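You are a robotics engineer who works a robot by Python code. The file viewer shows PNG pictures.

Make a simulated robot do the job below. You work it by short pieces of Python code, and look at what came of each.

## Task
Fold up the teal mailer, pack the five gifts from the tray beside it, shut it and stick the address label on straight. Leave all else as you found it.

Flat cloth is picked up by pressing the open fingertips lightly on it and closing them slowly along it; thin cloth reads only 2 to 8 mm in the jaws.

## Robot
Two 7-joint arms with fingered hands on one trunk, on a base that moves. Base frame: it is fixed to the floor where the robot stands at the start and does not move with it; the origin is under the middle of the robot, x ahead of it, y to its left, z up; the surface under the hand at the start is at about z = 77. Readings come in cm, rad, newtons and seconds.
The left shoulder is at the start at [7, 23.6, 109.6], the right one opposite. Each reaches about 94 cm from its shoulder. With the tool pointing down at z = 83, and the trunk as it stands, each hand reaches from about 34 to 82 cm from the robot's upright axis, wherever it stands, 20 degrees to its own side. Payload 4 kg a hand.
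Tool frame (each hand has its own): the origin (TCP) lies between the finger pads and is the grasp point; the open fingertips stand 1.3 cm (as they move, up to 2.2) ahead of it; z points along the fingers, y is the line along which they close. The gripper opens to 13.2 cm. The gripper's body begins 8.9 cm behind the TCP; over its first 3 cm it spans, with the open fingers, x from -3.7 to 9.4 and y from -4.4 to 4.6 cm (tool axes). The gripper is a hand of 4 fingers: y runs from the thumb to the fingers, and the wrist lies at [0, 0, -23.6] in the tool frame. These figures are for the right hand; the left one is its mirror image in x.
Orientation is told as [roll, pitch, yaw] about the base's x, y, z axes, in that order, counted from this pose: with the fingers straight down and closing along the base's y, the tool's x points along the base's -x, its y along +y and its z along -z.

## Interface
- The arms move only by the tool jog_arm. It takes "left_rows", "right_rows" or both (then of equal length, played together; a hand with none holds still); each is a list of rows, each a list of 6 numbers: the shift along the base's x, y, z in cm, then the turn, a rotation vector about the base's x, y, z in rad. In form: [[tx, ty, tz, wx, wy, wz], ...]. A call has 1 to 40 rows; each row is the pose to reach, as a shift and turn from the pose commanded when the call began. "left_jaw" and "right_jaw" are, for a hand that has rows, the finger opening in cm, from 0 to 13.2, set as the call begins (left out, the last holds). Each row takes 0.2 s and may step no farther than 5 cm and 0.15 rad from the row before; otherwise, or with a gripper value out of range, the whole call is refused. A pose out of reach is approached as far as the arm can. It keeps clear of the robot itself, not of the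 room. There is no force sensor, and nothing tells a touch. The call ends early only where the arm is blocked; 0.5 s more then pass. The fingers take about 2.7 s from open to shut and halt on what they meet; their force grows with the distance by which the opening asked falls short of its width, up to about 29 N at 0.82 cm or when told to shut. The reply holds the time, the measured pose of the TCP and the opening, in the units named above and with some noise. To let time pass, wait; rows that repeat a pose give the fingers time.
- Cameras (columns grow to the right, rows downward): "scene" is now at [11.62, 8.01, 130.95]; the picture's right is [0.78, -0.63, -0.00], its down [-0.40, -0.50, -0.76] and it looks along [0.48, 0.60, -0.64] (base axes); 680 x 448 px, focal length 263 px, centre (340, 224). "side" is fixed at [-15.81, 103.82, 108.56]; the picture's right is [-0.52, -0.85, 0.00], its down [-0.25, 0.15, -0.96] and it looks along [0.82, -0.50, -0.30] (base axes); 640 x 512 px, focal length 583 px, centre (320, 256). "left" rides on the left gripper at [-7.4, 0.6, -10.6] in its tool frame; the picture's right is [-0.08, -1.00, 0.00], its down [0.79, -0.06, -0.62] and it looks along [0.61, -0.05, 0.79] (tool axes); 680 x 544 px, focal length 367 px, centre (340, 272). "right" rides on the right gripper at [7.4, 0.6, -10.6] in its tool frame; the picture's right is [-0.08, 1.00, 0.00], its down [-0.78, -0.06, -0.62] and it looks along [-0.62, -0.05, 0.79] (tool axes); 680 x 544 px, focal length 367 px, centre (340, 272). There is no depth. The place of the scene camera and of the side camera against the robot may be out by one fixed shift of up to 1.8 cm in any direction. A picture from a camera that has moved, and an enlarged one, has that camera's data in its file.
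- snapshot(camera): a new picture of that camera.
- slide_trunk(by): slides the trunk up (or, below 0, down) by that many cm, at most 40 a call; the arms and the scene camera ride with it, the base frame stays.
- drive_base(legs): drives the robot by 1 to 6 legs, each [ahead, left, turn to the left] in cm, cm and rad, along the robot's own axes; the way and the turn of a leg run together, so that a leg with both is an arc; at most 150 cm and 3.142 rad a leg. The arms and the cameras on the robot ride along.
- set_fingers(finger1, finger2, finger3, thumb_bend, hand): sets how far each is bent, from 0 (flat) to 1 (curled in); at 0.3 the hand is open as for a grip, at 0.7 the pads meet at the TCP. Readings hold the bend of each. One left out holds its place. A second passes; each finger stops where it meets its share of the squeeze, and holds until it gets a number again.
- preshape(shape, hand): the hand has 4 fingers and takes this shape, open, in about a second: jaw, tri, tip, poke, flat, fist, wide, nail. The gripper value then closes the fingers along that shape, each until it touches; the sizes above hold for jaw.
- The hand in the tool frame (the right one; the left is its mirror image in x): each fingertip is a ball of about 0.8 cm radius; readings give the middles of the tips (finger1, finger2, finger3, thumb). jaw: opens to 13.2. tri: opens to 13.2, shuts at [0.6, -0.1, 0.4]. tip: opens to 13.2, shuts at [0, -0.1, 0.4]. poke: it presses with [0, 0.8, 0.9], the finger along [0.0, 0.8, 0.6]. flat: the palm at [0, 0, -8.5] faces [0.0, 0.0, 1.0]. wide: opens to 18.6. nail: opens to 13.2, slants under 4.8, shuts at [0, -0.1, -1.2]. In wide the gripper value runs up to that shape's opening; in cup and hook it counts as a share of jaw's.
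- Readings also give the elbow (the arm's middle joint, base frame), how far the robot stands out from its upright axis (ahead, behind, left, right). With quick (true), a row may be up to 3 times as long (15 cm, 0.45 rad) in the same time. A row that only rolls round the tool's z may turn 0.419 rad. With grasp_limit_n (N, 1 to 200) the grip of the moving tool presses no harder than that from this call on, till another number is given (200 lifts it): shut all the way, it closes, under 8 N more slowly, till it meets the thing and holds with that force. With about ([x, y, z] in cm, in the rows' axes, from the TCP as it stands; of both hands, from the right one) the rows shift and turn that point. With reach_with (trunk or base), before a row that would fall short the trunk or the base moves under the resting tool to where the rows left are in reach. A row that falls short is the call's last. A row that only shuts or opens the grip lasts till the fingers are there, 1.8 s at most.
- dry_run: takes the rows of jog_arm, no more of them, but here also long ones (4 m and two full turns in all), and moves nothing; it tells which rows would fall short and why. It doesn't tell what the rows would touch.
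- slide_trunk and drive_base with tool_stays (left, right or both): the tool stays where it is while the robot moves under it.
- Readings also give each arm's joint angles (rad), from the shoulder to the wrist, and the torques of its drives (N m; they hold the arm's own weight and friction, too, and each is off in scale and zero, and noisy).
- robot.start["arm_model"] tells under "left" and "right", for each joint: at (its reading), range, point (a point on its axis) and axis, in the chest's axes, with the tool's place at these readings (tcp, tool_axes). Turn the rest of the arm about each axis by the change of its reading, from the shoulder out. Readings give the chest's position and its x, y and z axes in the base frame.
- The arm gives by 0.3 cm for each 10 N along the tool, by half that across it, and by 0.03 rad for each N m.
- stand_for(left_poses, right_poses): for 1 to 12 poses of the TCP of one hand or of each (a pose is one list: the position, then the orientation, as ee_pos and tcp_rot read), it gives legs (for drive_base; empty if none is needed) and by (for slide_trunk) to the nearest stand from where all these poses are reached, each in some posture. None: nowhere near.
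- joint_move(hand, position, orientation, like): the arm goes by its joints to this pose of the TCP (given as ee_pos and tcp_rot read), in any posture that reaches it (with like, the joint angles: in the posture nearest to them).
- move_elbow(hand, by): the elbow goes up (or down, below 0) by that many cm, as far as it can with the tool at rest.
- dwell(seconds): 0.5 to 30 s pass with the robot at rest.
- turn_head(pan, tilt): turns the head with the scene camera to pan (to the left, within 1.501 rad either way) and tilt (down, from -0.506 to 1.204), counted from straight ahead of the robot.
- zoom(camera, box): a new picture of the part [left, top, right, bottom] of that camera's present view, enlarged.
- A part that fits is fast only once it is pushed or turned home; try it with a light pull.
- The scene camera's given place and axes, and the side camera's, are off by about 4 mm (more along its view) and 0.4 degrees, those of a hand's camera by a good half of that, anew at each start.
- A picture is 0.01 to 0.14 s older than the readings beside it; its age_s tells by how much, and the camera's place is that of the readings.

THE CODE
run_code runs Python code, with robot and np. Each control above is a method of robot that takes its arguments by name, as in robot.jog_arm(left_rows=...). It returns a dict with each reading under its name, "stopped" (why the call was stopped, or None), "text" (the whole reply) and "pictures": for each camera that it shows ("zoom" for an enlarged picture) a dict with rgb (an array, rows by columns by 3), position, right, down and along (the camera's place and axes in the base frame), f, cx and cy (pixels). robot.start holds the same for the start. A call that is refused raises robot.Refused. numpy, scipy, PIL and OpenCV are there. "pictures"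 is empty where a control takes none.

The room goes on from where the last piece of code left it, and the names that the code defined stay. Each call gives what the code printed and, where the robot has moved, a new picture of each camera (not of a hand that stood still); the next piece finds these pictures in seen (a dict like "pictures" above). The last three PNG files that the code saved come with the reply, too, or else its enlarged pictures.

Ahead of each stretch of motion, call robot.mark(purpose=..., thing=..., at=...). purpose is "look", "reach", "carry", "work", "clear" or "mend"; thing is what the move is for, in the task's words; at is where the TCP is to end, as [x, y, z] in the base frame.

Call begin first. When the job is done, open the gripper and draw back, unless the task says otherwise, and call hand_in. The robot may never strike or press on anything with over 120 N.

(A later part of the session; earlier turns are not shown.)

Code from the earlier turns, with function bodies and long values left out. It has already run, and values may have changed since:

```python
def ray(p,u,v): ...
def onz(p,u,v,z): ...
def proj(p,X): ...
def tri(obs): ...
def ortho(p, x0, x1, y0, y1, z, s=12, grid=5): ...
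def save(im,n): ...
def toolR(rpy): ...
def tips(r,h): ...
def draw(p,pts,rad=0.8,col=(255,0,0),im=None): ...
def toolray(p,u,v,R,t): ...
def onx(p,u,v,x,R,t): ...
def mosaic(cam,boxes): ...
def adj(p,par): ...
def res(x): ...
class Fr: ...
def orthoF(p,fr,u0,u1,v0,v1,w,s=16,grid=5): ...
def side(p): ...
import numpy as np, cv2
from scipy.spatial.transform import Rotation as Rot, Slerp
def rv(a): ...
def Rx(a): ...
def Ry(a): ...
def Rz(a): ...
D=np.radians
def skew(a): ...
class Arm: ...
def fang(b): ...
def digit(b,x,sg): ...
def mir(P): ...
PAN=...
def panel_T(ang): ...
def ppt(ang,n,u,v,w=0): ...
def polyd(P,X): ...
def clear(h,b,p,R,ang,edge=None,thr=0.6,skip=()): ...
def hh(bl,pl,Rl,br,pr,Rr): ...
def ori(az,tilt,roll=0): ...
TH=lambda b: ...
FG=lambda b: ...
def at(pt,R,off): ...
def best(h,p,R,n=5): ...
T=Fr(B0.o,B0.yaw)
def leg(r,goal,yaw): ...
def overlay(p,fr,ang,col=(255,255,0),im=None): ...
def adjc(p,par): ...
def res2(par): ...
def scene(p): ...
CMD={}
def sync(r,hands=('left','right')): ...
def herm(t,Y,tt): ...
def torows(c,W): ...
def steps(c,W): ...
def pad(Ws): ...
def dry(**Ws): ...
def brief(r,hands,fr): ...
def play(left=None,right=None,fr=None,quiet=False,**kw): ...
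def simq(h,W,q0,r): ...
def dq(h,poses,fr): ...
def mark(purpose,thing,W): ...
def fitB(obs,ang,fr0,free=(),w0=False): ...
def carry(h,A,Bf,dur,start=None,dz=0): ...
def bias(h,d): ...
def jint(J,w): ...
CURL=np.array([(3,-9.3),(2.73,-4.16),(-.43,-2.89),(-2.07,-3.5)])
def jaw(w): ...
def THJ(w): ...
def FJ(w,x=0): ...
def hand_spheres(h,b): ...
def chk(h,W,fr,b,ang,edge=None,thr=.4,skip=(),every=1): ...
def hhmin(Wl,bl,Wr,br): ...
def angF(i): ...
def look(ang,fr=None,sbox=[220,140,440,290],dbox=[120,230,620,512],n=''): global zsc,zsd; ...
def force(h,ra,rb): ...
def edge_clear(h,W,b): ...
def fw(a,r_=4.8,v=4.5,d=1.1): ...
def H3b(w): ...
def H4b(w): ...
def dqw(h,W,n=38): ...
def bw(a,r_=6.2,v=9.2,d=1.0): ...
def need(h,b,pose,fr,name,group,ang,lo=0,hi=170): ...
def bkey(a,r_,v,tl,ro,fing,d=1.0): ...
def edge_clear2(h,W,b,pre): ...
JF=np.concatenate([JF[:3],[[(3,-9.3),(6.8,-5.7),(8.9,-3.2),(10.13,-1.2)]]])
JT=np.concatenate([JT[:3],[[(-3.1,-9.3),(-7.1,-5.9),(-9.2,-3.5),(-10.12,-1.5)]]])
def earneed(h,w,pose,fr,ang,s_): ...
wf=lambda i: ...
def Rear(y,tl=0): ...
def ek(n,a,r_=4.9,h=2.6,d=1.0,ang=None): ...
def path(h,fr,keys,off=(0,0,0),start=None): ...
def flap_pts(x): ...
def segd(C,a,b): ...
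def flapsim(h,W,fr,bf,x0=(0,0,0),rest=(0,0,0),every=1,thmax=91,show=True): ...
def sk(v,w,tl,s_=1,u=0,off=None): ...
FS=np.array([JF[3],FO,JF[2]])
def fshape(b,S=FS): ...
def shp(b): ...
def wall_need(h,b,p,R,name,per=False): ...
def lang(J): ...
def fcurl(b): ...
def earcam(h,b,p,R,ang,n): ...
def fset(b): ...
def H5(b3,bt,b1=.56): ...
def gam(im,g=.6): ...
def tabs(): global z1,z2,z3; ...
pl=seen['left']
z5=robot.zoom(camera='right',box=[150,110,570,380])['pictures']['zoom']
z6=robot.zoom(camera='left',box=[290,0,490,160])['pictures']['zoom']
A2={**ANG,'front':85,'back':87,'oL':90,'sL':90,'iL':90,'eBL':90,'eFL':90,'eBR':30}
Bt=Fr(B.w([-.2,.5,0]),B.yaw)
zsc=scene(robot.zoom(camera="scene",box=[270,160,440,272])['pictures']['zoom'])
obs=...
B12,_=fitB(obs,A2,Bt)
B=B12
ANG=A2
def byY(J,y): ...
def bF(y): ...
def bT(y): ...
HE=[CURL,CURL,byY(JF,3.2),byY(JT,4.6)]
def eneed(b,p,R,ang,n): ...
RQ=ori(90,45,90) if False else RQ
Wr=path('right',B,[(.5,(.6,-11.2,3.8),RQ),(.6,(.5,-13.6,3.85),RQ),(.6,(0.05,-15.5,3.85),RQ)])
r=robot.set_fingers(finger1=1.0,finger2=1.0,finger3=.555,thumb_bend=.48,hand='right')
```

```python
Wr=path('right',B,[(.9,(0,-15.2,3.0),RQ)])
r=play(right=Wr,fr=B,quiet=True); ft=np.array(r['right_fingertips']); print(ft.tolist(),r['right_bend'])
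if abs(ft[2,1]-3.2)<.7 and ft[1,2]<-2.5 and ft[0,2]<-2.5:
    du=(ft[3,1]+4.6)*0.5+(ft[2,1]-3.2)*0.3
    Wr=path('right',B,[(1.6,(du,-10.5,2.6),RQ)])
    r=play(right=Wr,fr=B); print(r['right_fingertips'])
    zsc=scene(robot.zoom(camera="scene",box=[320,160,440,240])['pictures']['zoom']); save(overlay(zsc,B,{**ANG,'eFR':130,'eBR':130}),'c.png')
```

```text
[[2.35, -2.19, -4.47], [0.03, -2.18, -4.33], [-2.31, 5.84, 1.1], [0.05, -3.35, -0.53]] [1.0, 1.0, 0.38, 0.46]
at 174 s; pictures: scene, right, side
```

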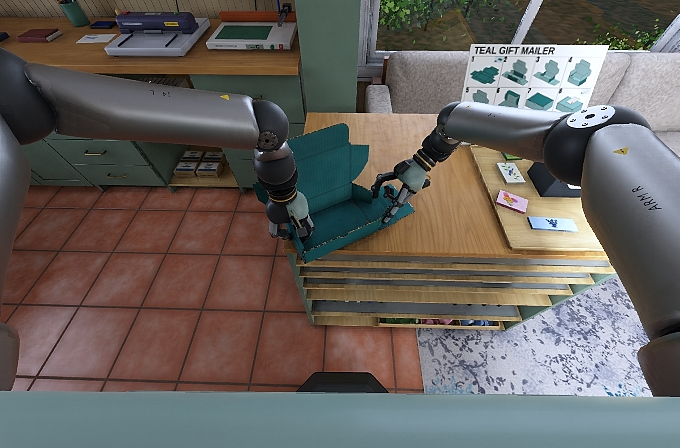

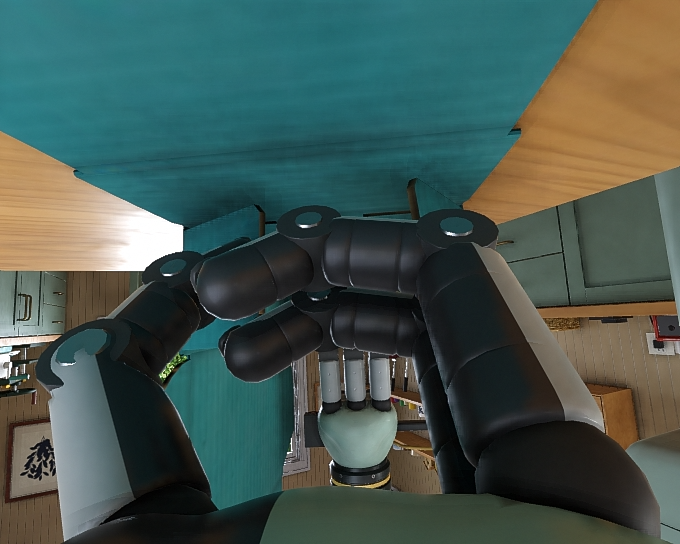

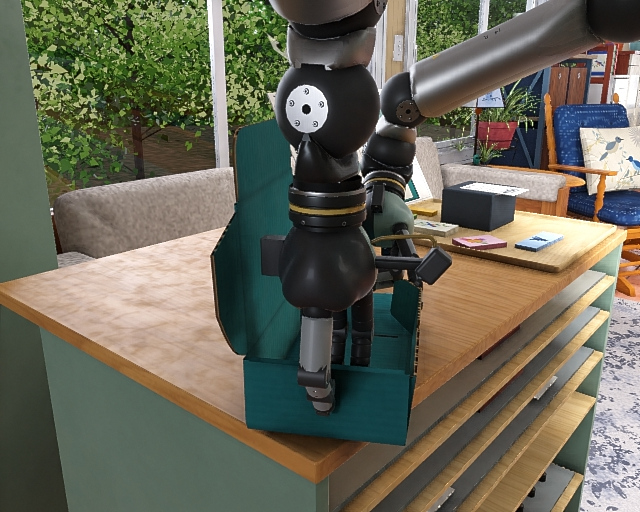

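```python
brief(r,('right','left'),B)
zsc=scene(robot.zoom(camera="scene",box=[330,160,450,240])['pictures']['zoom']); save(overlay(zsc,B,{**ANG,'eFR':35,'eBR':55}),'a.png'); save(gam(zsc['rgb']),'b.png')
save(overlay(seen['right'],B,{**ANG,'eFR':35,'eBR':55},im=gam(seen['right']['rgb'])),'c.png')
```

```text
right tcp [ -0.   -15.24   2.97] err [-0.   -0.04 -0.03] rot err [ 0.03 -0.04  0.12] w 3.23 [1.0, 1.0, 0.38, 0.46]
   tips [[2.2, -20.06, 4.47], [2.18, -18.32, 6.01], [-5.85, -12.84, 3.82], [3.35, -15.64, 3.31]] 
   q [1.515, 0.307, -2.189, 0.799, -0.782, 1.147, -1.222] tq [22.18, -0.71, 5.0, -4.33, 0.3, 0.82, 0.14]
left tcp [ 0.09 10.54  4.25] err [ 0.01  0.24 -0.15] rot err [-0.06  0.12  0.09] w 0.62 [0.68, 0.69, 0.7, 0.68]
   tips [[-2.19, 9.51, 3.76], [0.05, 9.56, 3.82], [2.44, 9.61, 3.76], [0.06, 11.66, 4.0]] 
   q [1.733, 0.466, -2.011, 1.798, -1.18, 0.058, 1.751] tq [18.93, -1.52, 10.58, 0.95, 0.78, 0.2, -0.27]
at 174 s; pictures: a.png, b.png, c.png
```

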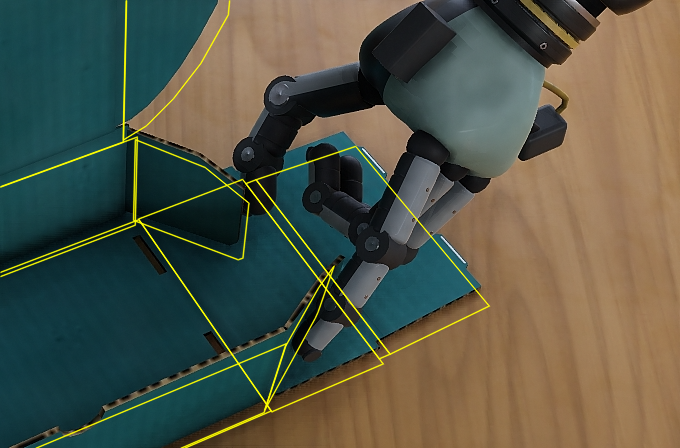

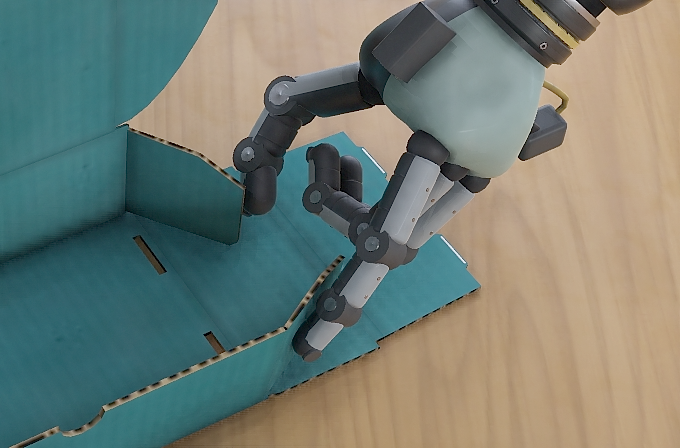

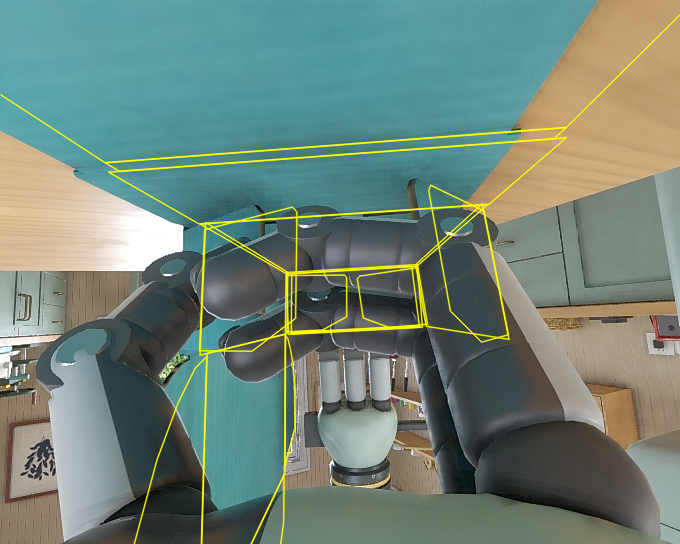

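```python
pr=seen['right']
obs=[(zsc,137,237,'base',(5.05,-10.3,.15)),(zsc,164,273,'base',(2.2,-10.3,.15)),(zsc,208,333,'base',(-2.2,-10.3,.15)),(zsc,344,131,'iR',(6.3,-24.25,.15)),(zsc,481,286,'iR',(-6.3,-24.25,.15)),
(pr,76,170,'oR',(6.95,-17.3,.15)),(pr,521,133,'oR',(-6.95,-17.3,.15)),(pl,338,68,'base',(-5.05,9.93,.15)),
(zsc,128,126,'back',(13.3,-10.5,0)),(zsc,246,184,'eBR',(11.6,-16.95,0)),(zsc,203,154,'eBR',(12.95,-14.45,0)),(pr,261,207,'eBR',(7.37,-16.85,0)),(zsc,238,243,'eBR',(7.37,-16.85,.15)),
(zsc,286,328,'front',(-13.3,-10.5,0)),(zsc,342,257,'eFR',(-11.6,-16.95,0)),(pr,413,179,'eFR',(-7.37,-16.85,0))]
B13,A13=fitB(obs,ANG,B,free=('front','back','eBR','eFR')); print(B.l(B13.o),np.degrees(B13.yaw-B.yaw))
tp=B13.l(tips(r,'right')); print(tp.round(2))
for n,i in(('eBR',3),('eFR',2)):
    Rp,t=panel_T(A13)[n]; print(n,((tp[i]-t)@Rp).round(2))
save(overlay(zsc,B13,A13,im=gam(zsc['rgb'])),'a.png')
```

```text
fit [-19.8    8.55   0.  ] 29.3 {'front': 85.4, 'back': 88.2, 'lid': 0.7, 'eBL': 90, 'eFL': 90, 'eFR': 30.1, 'eBR': 51.2, 'oL': 90, 'sL': 90, 'iL': 90} res [0.1  0.1  0.11 0.16 0.08 0.2  0.35 0.4  0.1  0.08 0.16 0.12 0.13 0.1  0.14 0.17]
[ 0.47 -0.12  0.  ] 2.032686195406459
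[[  1.02 -19.98   4.47]
 [  1.07 -18.25   6.01]
 [ -6.76 -12.49   3.82]
 [  2.33 -15.61   3.31]]
eBR [  9.92 -17.36  -1.02]
eFR [-10.55 -12.44  -0.6 ]
at 174 s; pictures: a.png
```

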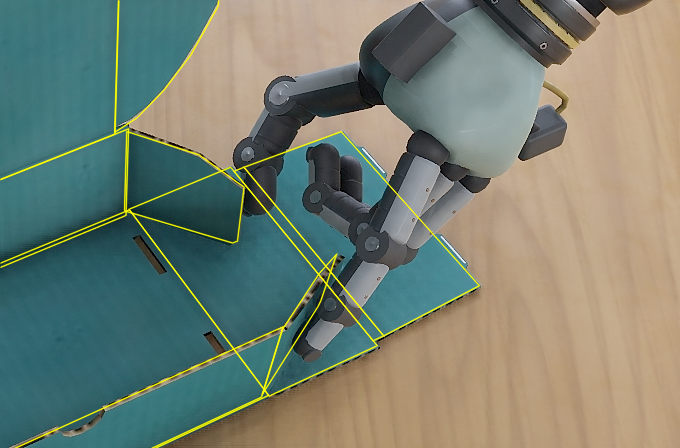

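```python
B=B13; ANG=A13
pT,RT=np.array(r['right_ee_pos']),toolR(r['right_tcp_rot'])
def toolplane(pic,u,v,x):
    o_,d=ray(pic,u,v);o_=RT.T@(o_-pT);d=RT.T@d;t=(x-o_[0])/d[0];return (o_+t*d).round(2)
print(toolplane(zsc,282,93,-1),toolplane(pr,85,345,1),toolplane(zsc,247,155,-.9),toolplane(pr,172,266,.9))
print(toolplane(zsc,372,243,-3.3),toolplane(zsc,331,305,-3.2))
THW=np.array([(-3.1,-9.3),(-6.7,-5.3),(-5.4,-2.1),(-3.35,-.53)]); F3W=np.array([(3,-9.3),(5.5,-4.6),(6.0,-1.35),(5.84,1.1)])
CU=np.array([(3,-9.3),(2.73,-4.16),(-.43,-2.89),(-2.18,-4.4)])
HE=[CU,CU,F3W,THW]
mid=np.array([-1.15,1.25,.28])
R0r=B.R.T@CMD['right'][1]; print(B.l(CMD['right'][0]+CMD['right'][1]@mid))
RY=Rz(D(17))@RQ
Wr=path('right',B,[(1.0,(-.1,-13.6,3.3),RY),(1.4,(0,-9.45,3.0),RY)],off=mid)
for p,R in Wr:
    pp,RR=B.l(p),B.R.T@R; print(pp.round(1),eneed(HE,pp,RR,ANG,'eFR'),eneed(HE,pp,RR,ANG,'eBR'),clear('right',HE,pp,RR,ANG,thr=.3,skip=('eFR','eBR')))
print(dqw('right',Wr))
```

```text
[-1.   -5.93 -5.2 ] [ 1.   -6.11 -4.57] [-0.9  -4.93 -1.76] [ 0.9  -5.17 -1.36]
[-3.3   5.2  -4.51] [-3.2   5.99 -1.16]
[ -2.22 -14.     3.62]
[ -0.8 -15.    3. ] (47.0, 'f3T', [-10.5, -12.4]) (53.0, 'thT', [10.0, -17.0]) {}
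[ -0.3 -14.9   2.9] (46.0, 'f3T', [-10.5, -12.9]) (53.0, 'thT', [9.9, -16.4]) {}
[  0.4 -14.7   2.8] (47.0, 'f3T', [-10.3, -13.5]) (53.0, 'thT', [9.9, -15.5]) {}
[  1.  -14.5   2.8] (49.0, 'f3T', [-10.2, -14.0]) (54.0, 'thT', [9.8, -14.7]) {}
[  1.4 -14.2   2.7] (54.0, 'f3T', [-10.1, -14.2]) (54.0, 'thT', [9.7, -14.2]) {}
[  1.6 -13.8   2.6] (61.0, 'f3T', [-10.0, -14.0]) (58.0, 'thT', [9.7, -13.7]) {}
[  1.7 -13.1   2.6] (73.0, 'f3T', [-10.0, -13.6]) (69.0, 'thT', [9.6, -13.1]) {}
[  1.7 -12.3   2.5] (89.0, 'f3T', [-9.9, -13.2]) (89.0, 'thT', [9.6, -12.5]) {}
[  1.7 -11.5   2.5] (108.0, 'f3T', [-9.9, -12.9]) (166.0, 'thd', [10.7, -9.7]) {'back': ('thd', -0.43), 'dR': ('palm', -0.01)}
[  1.6 -10.8   2.4] (126.0, 'f3T', [-9.8, -12.8]) (166.0, 'thd', [10.7, -10.4]) {'back': ('thd', -1.1), 'dR': ('palm', -0.43)}
[  1.5 -10.3   2.4] (137.0, 'f3T', [-9.8, -12.8]) (166.0, 'thd', [10.6, -11.0]) {'back': ('thd', -1.2), 'dR': ('palm', -0.61)}
[  1.5 -10.1   2.4] (141.0, 'f3T', [-9.8, -12.9]) (166.0, 'thd', [10.6, -11.2]) {'back': ('thd', -1.23), 'dR': ('palm', -0.65)}
('right hand would fall short: row 4, 5, 6, 7, 8, 9 (row 4: joint 3 at its end (1 is at the shoulder); short by 0.3 cm and 0.035 rad; another posture of the arm reaches the last pose; with reach_with the robot looks for a place from which the rows are in reach)', 1)
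at 174 s; pictures: scene, side
```

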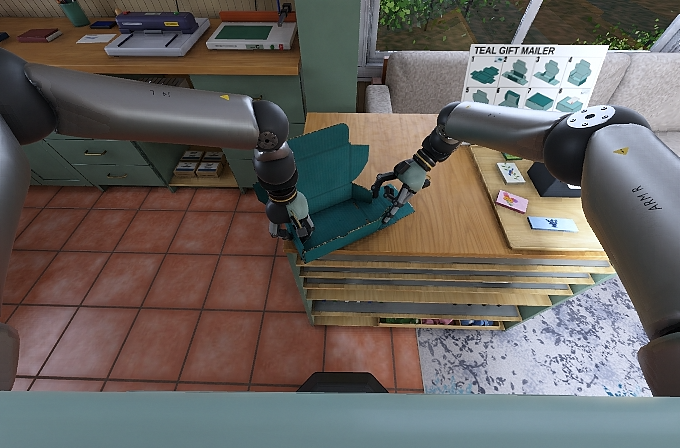

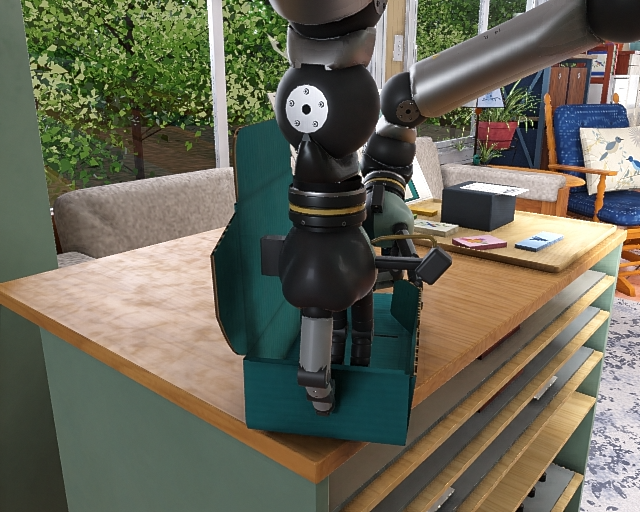

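```python
THW=np.array([(-3.1,-9.3),(-6.05,-4.9),(-5.05,-1.55),(-3.35,-.53)]); HE=[CU,CU,F3W,THW]
Wr=path('right',B,[(.8,(1.3,-14.6,2.9),RQ),(1.2,(1.6,-11.55,2.7),RQ)])
for p,R in Wr:
    pp,RR=B.l(p),B.R.T@R; print(pp.round(1),eneed(HE,pp,RR,ANG,'eFR'),eneed(HE,pp,RR,ANG,'eBR'),clear('right',HE,pp,RR,ANG,thr=.3,skip=('eFR','eBR')))
t=dqw('right',Wr); print(t)
if t[0].startswith('every'):
    mark('work','front right ear of the teal mailer',Wr)
    r=play(right=Wr,fr=B); print(r['right_fingertips'])
    zsc=scene(robot.zoom(camera="scene",box=[330,160,450,240])['pictures']['zoom']); save(overlay(zsc,B,{**ANG,'eFR':135,'eBR':90},im=gam(zsc['rgb'])),'a.png')
```

```text
[ -0.7 -15.    3. ] (54.0, 'f3T', [-10.5, -12.3]) (51.0, 'thT', [10.0, -17.1]) {}
[ -0. -15.   3.] (64.0, 'f3T', [-10.5, -12.6]) (48.0, 'thT', [10.0, -16.5]) {}
[  0.8 -14.8   2.9] (72.0, 'f3T', [-10.4, -13.2]) (44.0, 'thT', [10.0, -15.9]) {}
[  1.3 -14.6   2.9] (79.0, 'f3T', [-10.3, -13.5]) (41.0, 'thT', [10.0, -15.4]) {}
[  1.5 -14.2   2.9] (88.0, 'f3T', [-10.2, -13.5]) (49.0, 'f2d', [11.5, -18.1]) {}
[  1.7 -13.6   2.8] (100.0, 'f3T', [-10.2, -13.4]) (56.0, 'f2d', [11.5, -17.5]) {}
[  1.7 -12.9   2.8] (114.0, 'f3T', [-10.1, -13.4]) (62.0, 'f2d', [11.4, -17.0]) {}
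[  1.7 -12.2   2.7] (125.0, 'f3T', [-10.1, -13.4]) (67.0, 'f2d', [11.4, -16.6]) {}
[  1.6 -11.7   2.7] (133.0, 'f3T', [-10.1, -13.6]) (78.0, 'thT', [9.8, -12.9]) {}
[  1.6 -11.6   2.7] (136.0, 'f3T', [-10.1, -13.6]) (83.0, 'thT', [9.8, -12.8]) {}
('every row is in reach', 1)
clock 176.6
right tcp [  1.8  -11.67   2.68] err [ 0.2  -0.12 -0.02] rot err [-0.19 -0.2  -0.13] w 3.28 [1.0, 1.0, 0.43, 0.46]
   tips [[3.97, -16.49, 4.2], [3.96, -14.74, 5.74], [-3.1, -9.06, 3.37], [4.79, -11.86, 2.9]] 
   q [1.489, 0.187, -2.213, 0.691, -0.742, 1.189, -1.176] tq [23.21, -2.11, 4.58, -3.84, 0.14, 1.4, 0.06]
[[2.35, -2.19, -4.47], [0.03, -2.18, -4.33], [-2.34, 4.9, 1.33], [-0.02, -2.99, -0.28]]
at 177 s; pictures: scene, right, side, a.png
```

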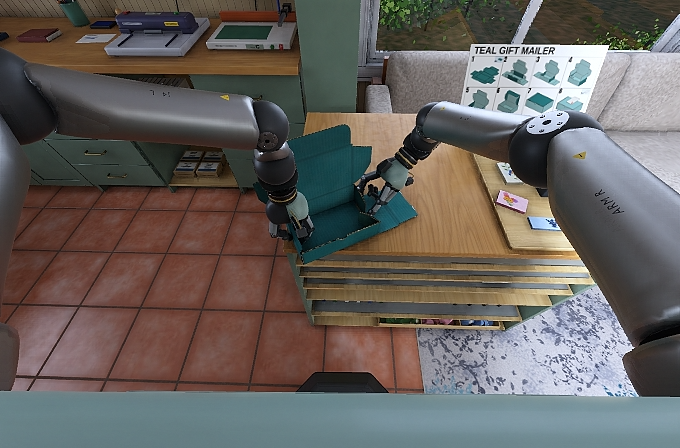

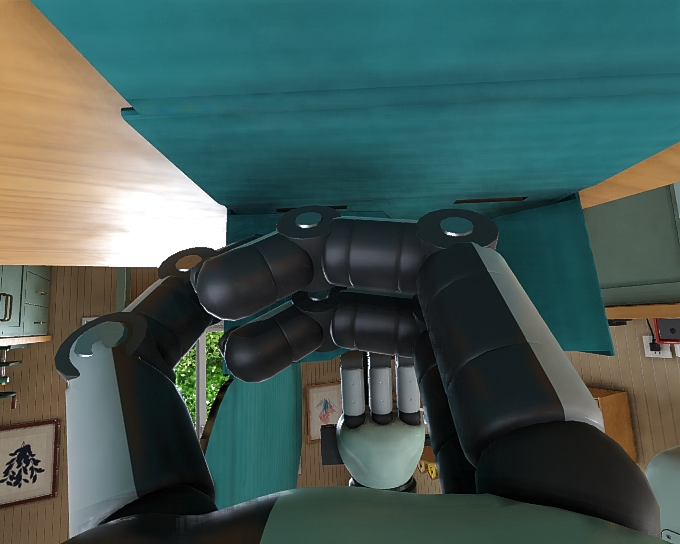

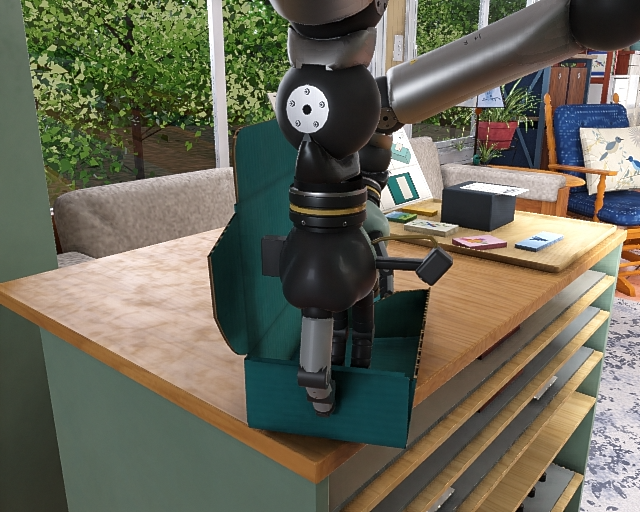

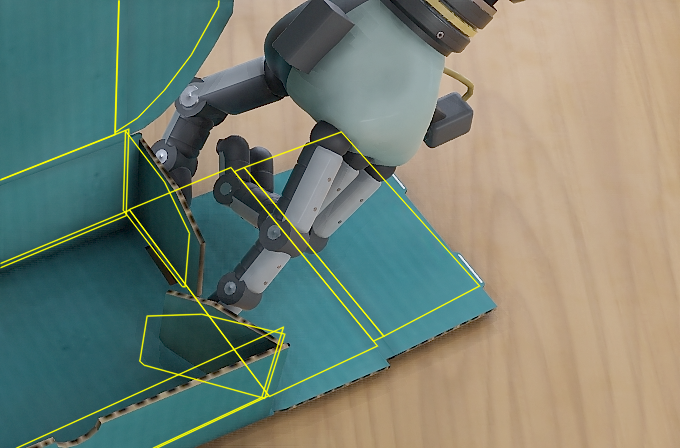

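```python
pr=seen['right']; pl=robot.snapshot(camera='left')['pictures']['left']
obs=[(zsc,497,309,'iR',(-6.3,-24.25,.15)),(zsc,389,367,'oR',(-6.95,-17.3,.15)),(pr,122,111,'oR',(6.95,-17.3,.15)),(pr,525,198,'base',(-5.05,-10.33,.15)),(pr,455,202,'base',(-2.2,-10.33,.15)),(pr,346,206,'base',(2.2,-10.33,.15)),(pl,338,68,'base',(-5.05,9.93,.15)),
(zsc,137,133,'back',(13.3,-10.5,0)),(zsc,203,244,'eBR',(11.6,-16.95,0)),(zsc,176,186,'eBR',(12.95,-14.45,0)),
(zsc,287,346,'front',(-13.3,-10.5,0)),(zsc,166,291,'eFR',(-11.6,-16.95,0)),(zsc,158,340,'eFR',(-7.37,-16.85,0.15))]
B14,A14=fitB(obs,{**ANG,'eFR':115,'eBR':85},B,free=('front','back','eBR','eFR')); print(B.l(B14.o),np.degrees(B14.yaw-B.yaw))
save(overlay(zsc,B14,A14,im=gam(zsc['rgb'])),'a.png')
B=B14; ANG=A14
THW=np.array([(-3.1,-9.3),(-5.9,-4.8),(-4.7,-1.45),(-2.99,-.28)]); F3W=np.array([(3,-9.3),(5.1,-4.4),(5.4,-1.1),(4.9,1.33)]); HE=[CU,CU,F3W,THW]
Rn=B.R.T@CMD['right'][1]; p0=B.l(CMD['right'][0]); print(p0, eneed(HE,p0,Rn,ANG,'eFR'),eneed(HE,p0,Rn,ANG,'eBR'))
for u in (1.5,1.0,.5,0):
    for v in (-11,-10.3,-9.6,-9):
        pp=np.array([u,v,2.7]); print(u,v,eneed(HE,pp,Rn,ANG,'eFR'),eneed(HE,pp,Rn,ANG,'eBR'),clear('right',HE,pp,Rn,ANG,thr=.3,skip=('eFR','eBR')))
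```

```text
fit [-20.11   8.55   0.  ] 26.67 {'front': 85.1, 'back': 87.5, 'lid': 0.7, 'eBL': 90, 'eFL': 90, 'eFR': 116.4, 'eBR': 87.9, 'oL': 90, 'sL': 90, 'iL': 90} res [0.4  0.37 0.12 0.39 0.36 0.27 0.19 0.13 0.2  0.14 0.08 0.14 0.15]
[-0.27  0.15  0.  ] -2.638399007737132
[  2.41 -11.6    2.7 ] (120.0, 'f3T', [-9.8, -15.2]) (90.0, 'thT', [9.6, -12.2])
1.5 -11 (133.0, 'f3T', [-9.8, -14.5]) (109.0, 'thd', [10.4, -10.9]) {'back': ('thd', 0.24)}
1.5 -10.3 (140.0, 'f3T', [-9.8, -14.9]) (166.0, 'thd', [10.4, -10.2]) {'back': ('thd', -0.28)}
1.5 -9.6 (145.0, 'f3T', [-9.8, -15.4]) (166.0, 'thd', [10.4, -10.9]) {'back': ('thd', -0.49)}
1.5 -9 (149.0, 'f3T', [-9.8, -15.8]) (166.0, 'thd', [10.4, -11.5]) {'back': ('thm', -0.68), 'dR': ('thm', 0.26)}
1.0 -11 (139.0, 'f3T', [-9.9, -14.1]) (102.0, 'thT', [9.5, -13.4]) {}
1.0 -10.3 (146.0, 'f3T', [-9.9, -14.5]) (166.0, 'thd', [10.4, -10.4]) {'back': ('thd', 0.15)}
1.0 -9.6 (151.0, 'f3T', [-9.9, -15.0]) (166.0, 'thd', [10.4, -11.0]) {'back': ('thd', 0.01)}
1.0 -9 (154.0, 'f3T', [-9.9, -15.4]) (166.0, 'thd', [10.4, -11.6]) {'back': ('thm', -0.19), 'dR': ('thm', 0.23)}
0.5 -11 (146.0, 'f3T', [-9.9, -13.6]) (100.0, 'thT', [9.5, -13.9]) {}
0.5 -10.3 (152.0, 'f3T', [-9.9, -14.1]) (123.0, 'thd', [10.4, -11.8]) {}
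0.5 -9.6 (157.0, 'f3T', [-9.9, -14.6]) (148.0, 'thd', [10.4, -11.7]) {}
0.5 -9 (160.0, 'f3T', [-9.9, -15.1]) (161.0, 'thd', [10.4, -11.9]) {'back': ('thm', 0.22)}
0 -11 (154.0, 'f3T', [-10.0, -13.2]) (99.0, 'thT', [9.5, -14.5]) {}
0 -10.3 (160.0, 'f3T', [-10.0, -13.7]) (115.0, 'thd', [10.4, -12.4]) {}
0 -9.6 (166.0, 'f3d', [-11.7, -12.5]) (133.0, 'thd', [10.4, -12.4]) {}
0 -9 (166.0, 'f3d', [-11.7, -13.1]) (145.0, 'thd', [10.4, -12.5]) {}
at 177 s; pictures: a.png
```

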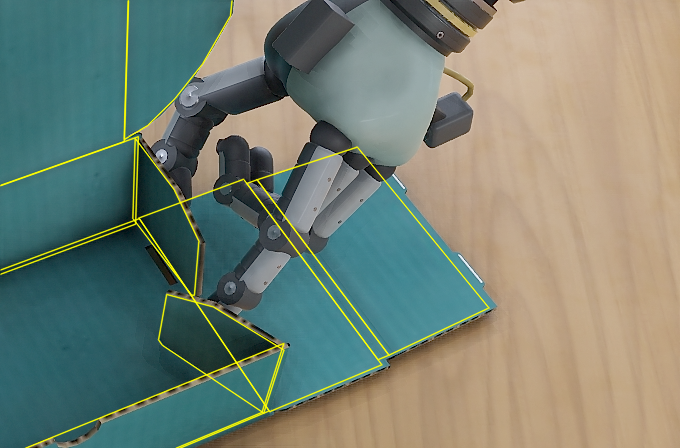

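```python
Wr=path('right',B,[(.8,(1.1,-10.9,2.7),None)])
robot.mark(purpose='work',thing='right ears of the teal mailer',at=[float(x) for x in B.w([.45,-9.9,2.7])])
r=play(right=Wr,fr=B,quiet=True); print(r['right_fingertips'])
zsc0=scene(robot.zoom(camera="scene",box=[330,160,450,240])['pictures']['zoom']); save(overlay(zsc0,B,{**ANG,'eFR':135,'eBR':105},im=gam(zsc0['rgb'])),'a.png')
r=robot.set_fingers(finger3=.555,hand='right'); print(r['right_fingertips'])
if r['right_fingertips'][2][1]<3.7:
    Wr=path('right',B,[(.8,(.45,-9.9,2.7),None)])
    r=play(right=Wr,fr=B); print(r['right_fingertips'])
zsc=scene(robot.zoom(camera="scene",box=[330,160,450,240])['pictures']['zoom']); save(overlay(zsc,B,{**ANG,'eFR':135,'eBR':135},im=gam(zsc['rgb'])),'b.png')
```

```text
[[2.35, -2.19, -4.47], [0.03, -2.18, -4.33], [-2.26, 4.31, 1.39], [0.0, -2.72, -0.55]]
[[2.35, -2.19, -4.47], [0.03, -2.18, -4.33], [-2.31, 4.52, 1.11], [0.0, -2.72, -0.55]]
at 179 s; pictures: scene, right, side, a.png, b.png
```

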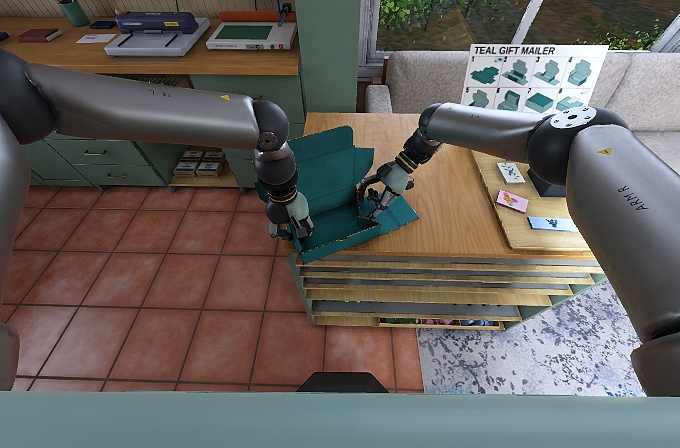

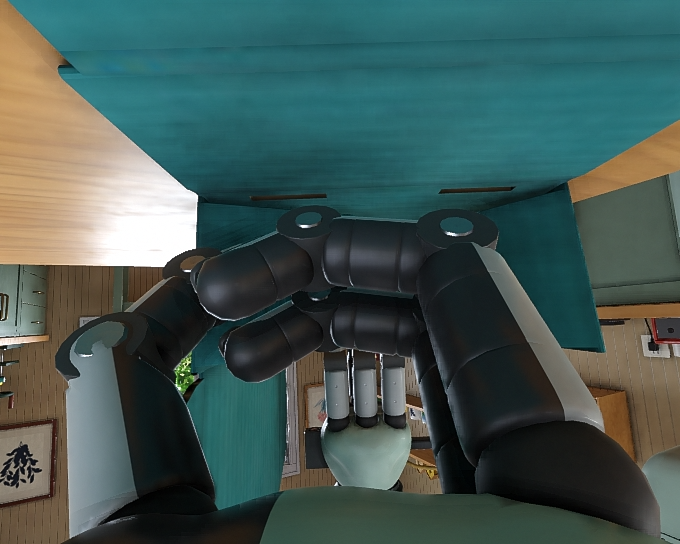

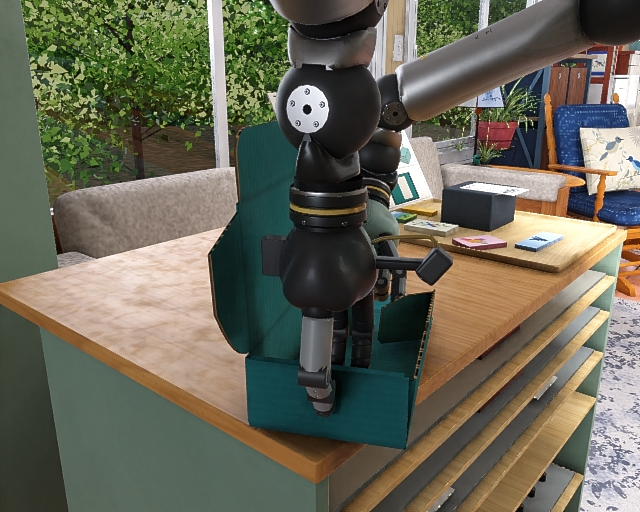

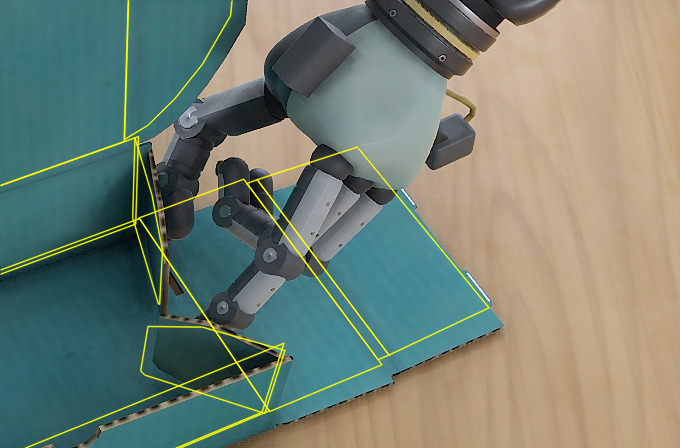

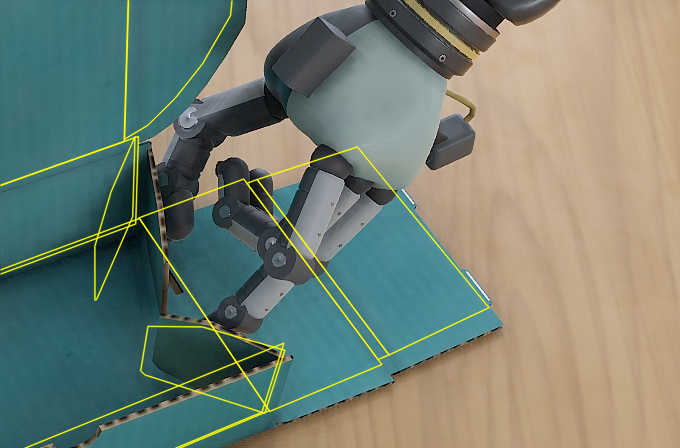

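```python
pr=seen['right']; pl=robot.snapshot(camera='left')['pictures']['left']
obs=[(zsc,503,328,'iR',(-6.3,-24.25,.15)),(zsc,394,381,'oR',(-6.95,-17.3,.15)),(pr,59,68,'oR',(6.95,-17.3,.15)),(pr,513,187,'base',(-5.05,-10.33,.15)),(pr,440,191,'base',(-2.2,-10.33,.15)),(pr,326,195,'base',(2.2,-10.33,.15)),(pr,250,198,'base',(5.05,-10.33,.15)),(pl,338,68,'base',(-5.05,9.93,.15)),
(zsc,148,143,'back',(13.3,-10.5,0)),(zsc,163,313,'eBR',(7.37,-16.85,0)),(zsc,160,200,'eBR',(12.95,-14.45,0)),
(zsc,291,357,'front',(-13.3,-10.5,0)),(zsc,160,318,'eFR',(-11.6,-16.95,0)),(zsc,153,368,'eFR',(-7.37,-16.85,0.15))]
B15,A15=fitB(obs,{**ANG,'eFR':130,'eBR':110},B,free=('front','back','eBR','eFR')); print(B.l(B15.o),np.degrees(B15.yaw-B.yaw))
save(overlay(zsc,B15,A15,im=gam(zsc['rgb'])),'a.png')
B=B15; ANG=A15
THW=np.array([(-3.1,-9.3),(-5.8,-4.75),(-4.5,-1.55),(-2.72,-.55)]); HE=[CU,CU,FS[0],THW]
Rn=B.R.T@CMD['right'][1]; p0=B.l(CMD['right'][0]); print(p0,eneed(HE,p0,Rn,ANG,'eBR'))
for u in (0,-.6,-1.2):
    for v in (-10,-9.3,-8.6,-7.9):
        pp=np.array([u,v,2.7]); print(u,v,eneed(HE,pp,Rn,ANG,'eFR'),eneed(HE,pp,Rn,ANG,'eBR'),clear('right',HE,pp,Rn,ANG,thr=.3,skip=('eFR','eBR')))
```

```text
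fit [-20.38   8.31   0.  ] 24.78 {'front': 85.7, 'back': 86.9, 'lid': 0.7, 'eBL': 90, 'eFL': 90, 'eFR': 127.4, 'eBR': 108.2, 'oL': 90, 'sL': 90, 'iL': 90} res [0.23 0.24 0.07 0.25 0.23 0.13 0.11 0.16 0.07 0.05 0.06 0.08 0.04 0.04]
[-0.35 -0.09  0.  ] -1.8849243738326478
[  1.8  -10.76   2.7 ] (166.0, 'thd', [10.5, -9.8])
0 -10 (85.0, 'f2m', [-11.3, -17.5]) (121.0, 'thd', [10.4, -12.6]) {}
0 -9.3 (91.0, 'f2m', [-11.3, -17.4]) (136.0, 'thd', [10.4, -12.7]) {'front': ('f3m', 0.22)}
0 -8.6 (166.0, 'f3m', [-14.1, -10.3]) (147.0, 'thd', [10.4, -13.0]) {'front': ('f3m', -0.01), 'back': ('thm', 0.23)}
0 -7.9 (103.0, 'f2m', [-11.3, -17.3]) (166.0, 'thm', [12.8, -10.6]) {'front': ('f3m', -0.02), 'back': ('thm', -0.09), 'dR': ('thm', 0.26)}
-0.6 -10 (88.0, 'f2d', [-11.0, -17.8]) (115.0, 'thd', [10.4, -13.3]) {}
-0.6 -9.3 (94.0, 'f2d', [-11.0, -17.7]) (127.0, 'thd', [10.4, -13.4]) {}
-0.6 -8.6 (100.0, 'f2d', [-11.0, -17.7]) (137.0, 'thd', [10.4, -13.6]) {}
-0.6 -7.9 (106.0, 'f2d', [-11.0, -17.7]) (145.0, 'thd', [10.4, -13.9]) {}
-1.2 -10 (90.0, 'f2d', [-11.0, -17.2]) (111.0, 'thd', [10.3, -14.0]) {}
-1.2 -9.3 (97.0, 'f2d', [-11.0, -17.1]) (121.0, 'thd', [10.3, -14.0]) {}
-1.2 -8.6 (103.0, 'f2d', [-11.0, -17.0]) (130.0, 'thd', [10.3, -14.2]) {}
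-1.2 -7.9 (109.0, 'f2d', [-11.0, -17.0]) (138.0, 'thd', [10.3, -14.5]) {}
at 179 s; pictures: a.png
```

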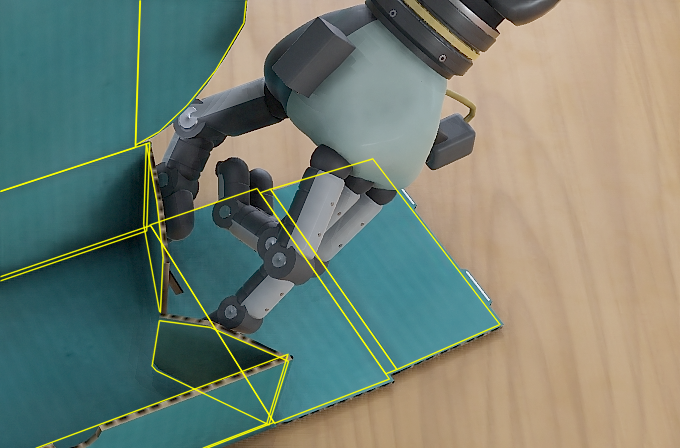

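```python
Wr=path('right',B,[(.6,(.9,-10.45,2.7),None)])
r=play(right=Wr,left=[CMD['left']],fr=B,quiet=True,left_jaw=0,grasp_limit_n=200)
zsc0=scene(robot.zoom(camera="scene",box=[330,160,450,240])['pictures']['zoom']); save(overlay(zsc0,B,{**ANG,'eFR':135,'eBR':110},im=gam(zsc0['rgb'])),'a.png')
robot.mark(purpose='work',thing='back right ear of the teal mailer',at=[float(x) for x in B.w([-.9,-8.1,2.7])])
Wr=path('right',B,[(.9,(-.2,-14.6,2.8),None)])
r=play(right=Wr,fr=B,quiet=True)
r=robot.set_fingers(finger3=0.0,hand='right'); print(r['right_fingertips'])
zsc=scene(robot.zoom(camera="scene",box=[330,160,450,240])['pictures']['zoom']); save(overlay(zsc,B,{**ANG,'eFR':72,'eBR':60},im=gam(zsc['rgb'])),'b.png')
```

```text
[[2.35, -2.19, -4.47], [0.03, -2.18, -4.33], [-2.26, 9.59, -0.62], [0.0, -2.7, -0.39]]
at 182 s; pictures: scene, right, side, a.png, b.png
```

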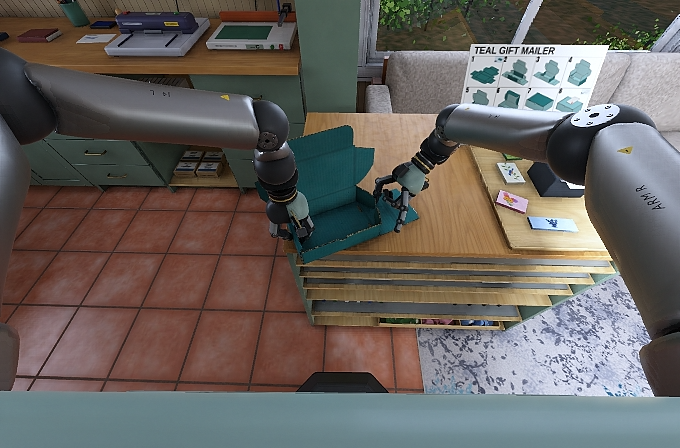

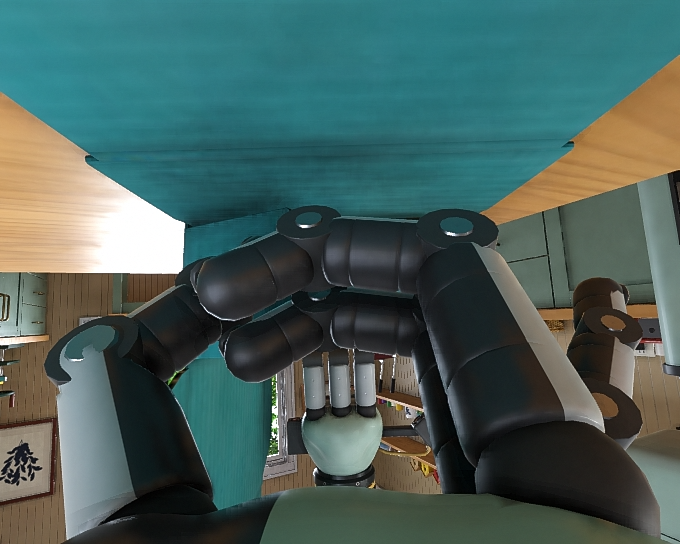

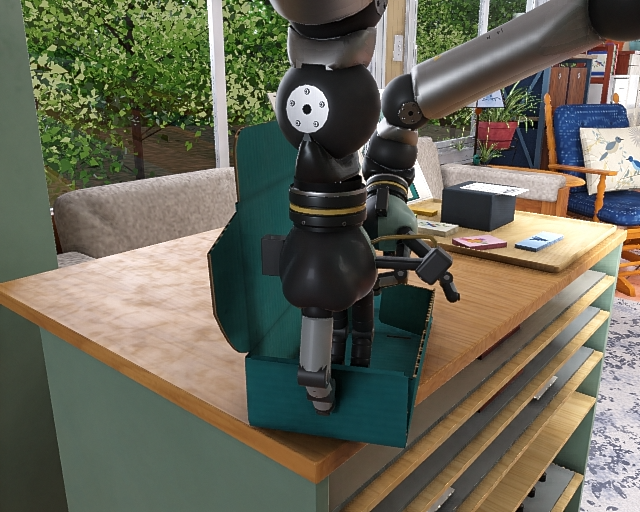

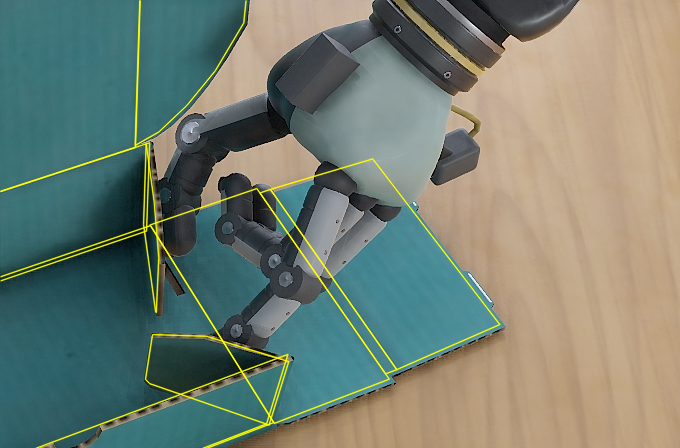

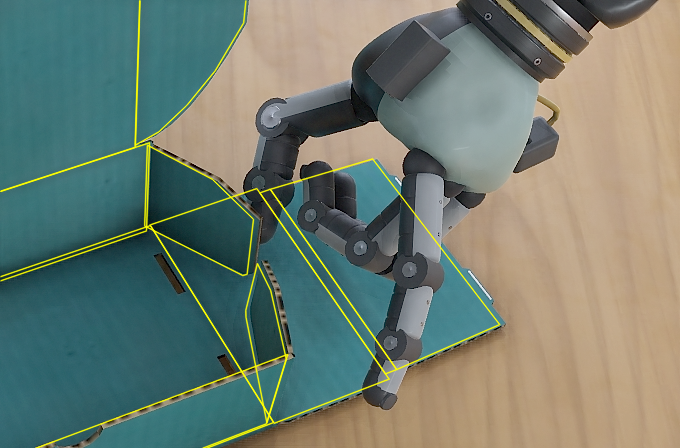

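```python
Wr=path('right',B,[(.7,(-.5,-11.6,2.7),None),(.9,(-.9,-8.0,2.7),None)])
t=dqw('right',Wr); print(t)
r=play(right=Wr,fr=B); print(r['right_fingertips'])
zsc=scene(robot.zoom(camera="scene",box=[330,160,450,240])['pictures']['zoom']); save(overlay(zsc,B,{**ANG,'eFR':105,'eBR':138},im=gam(zsc['rgb'])),'b.png')
```

```text
('every row is in reach', 1)
clock 184.8
right tcp [-0.87 -7.95  2.65] err [ 0.03  0.05 -0.05] rot err [-0.01 -0.12 -0.04] w 3.09 [1.0, 1.0, 0.01, 0.5]
   tips [[1.69, -12.59, 4.16], [1.54, -10.86, 5.7], [-11.19, -8.09, 5.15], [1.85, -8.02, 2.93]] 
   q [1.485, 0.368, -1.99, 1.054, -0.855, 0.894, -1.18] tq [21.82, -0.54, 5.97, -3.28, 0.2, 1.0, 0.05]
[[2.35, -2.19, -4.47], [0.03, -2.18, -4.33], [-2.26, 10.3, -1.31], [0.0, -2.7, -0.39]]
at 185 s; pictures: scene, right, side, b.png
```

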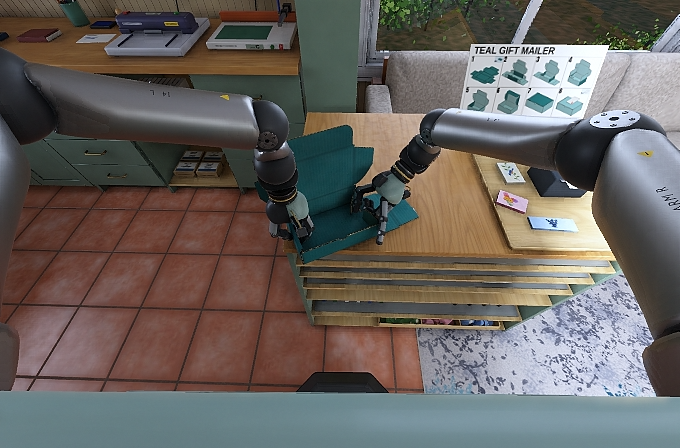

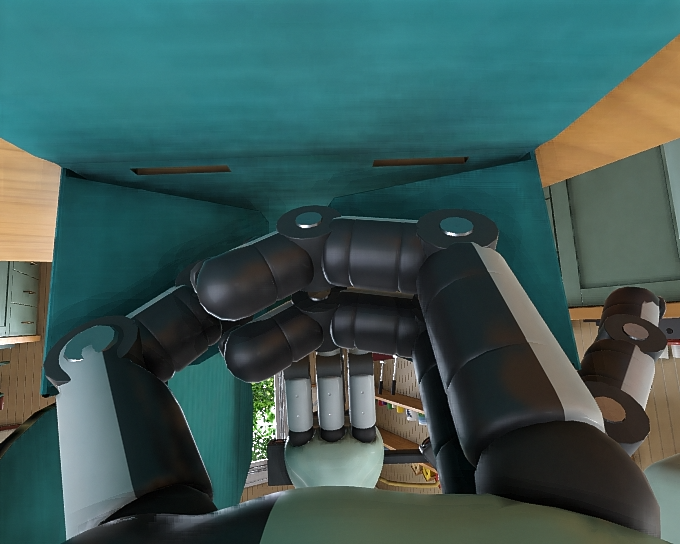

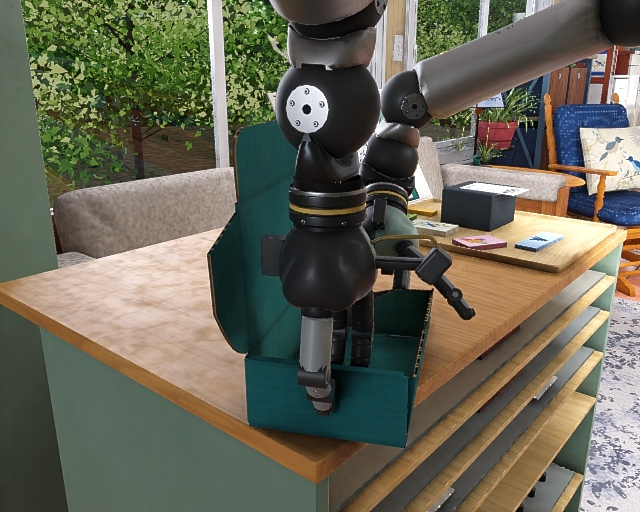

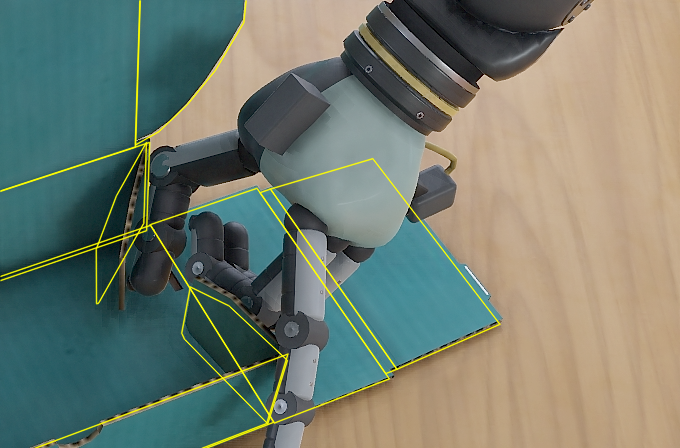

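```python
BR=Fr(T.w([-20.3,2,0]),T.yaw+D(-26))
Rn=B.R.T@CMD['right'][1]
Wr0=path('right',B,[(.5,(-.9,-7.0,2.7),None)])
Wr1=path('right',B,[(.7,(-.9,-12.5,3.3),None),(.6,(-1.5,-18,6.5),None)],start=Wr0[-1])
oFt=FJ(3.4); oTt=THJ(3.4)
def fk_(V,w,tl,u=-1.5): 
    R=ori(90,tl); return np.array([u,-V,w]),R
Rend=ori(90,88)
Rmid=Slerp([0,1],Rot.from_matrix([BR.R.T@Wr1[-1][1],Rend]))([.25,.7]).as_matrix()
print('start',BR.l(Wr1[-1][0]),np.degrees(Rot.from_matrix(Rend@(BR.R.T@Wr1[-1][1]).T).magnitude()))
Wr2=path('right',BR,[(1.1,(10,-23,13),Rmid[0]),(1.6,(-1,-29.5,10),Rmid[1]),(1.3,(-1.5,-28.5,-2.5),Rend)],off=oFt,start=Wr1[-1])
Wl2=carry('left',B,BR,len(Wr2)*.2)
print(len(Wr2),edge_clear('right',Wr2,3.4),hhmin(Wl2,.6,Wr2,3.4))
A3={**ANG,'eFR':70,'eBR':70}
for i,(p,R) in enumerate(Wr2):
    s=(i+1)/len(Wr2);s=s*s*(3-2*s);f=Fr(B.o+(BR.o-B.o)*s,B.yaw+(BR.yaw-B.yaw)*s)
    c=clear('right',3.4,f.l(p),f.R.T@R,A3,thr=2.0); c.pop('table',None)
    if c: print(i,c)
print(dqw('right',Wr0+Wr1+Wr2)); print(dqw('left',Wl2))
```

```text
start [10.16 -6.91  6.5 ] 126.2680779459349
20 (3.74, 'thm', 12) ((21.8, 'f3T', 'f1m'), 0)
('every row is in reach', 1)
('every row is in reach', 1)
at 185 s; pictures: scene, side
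```

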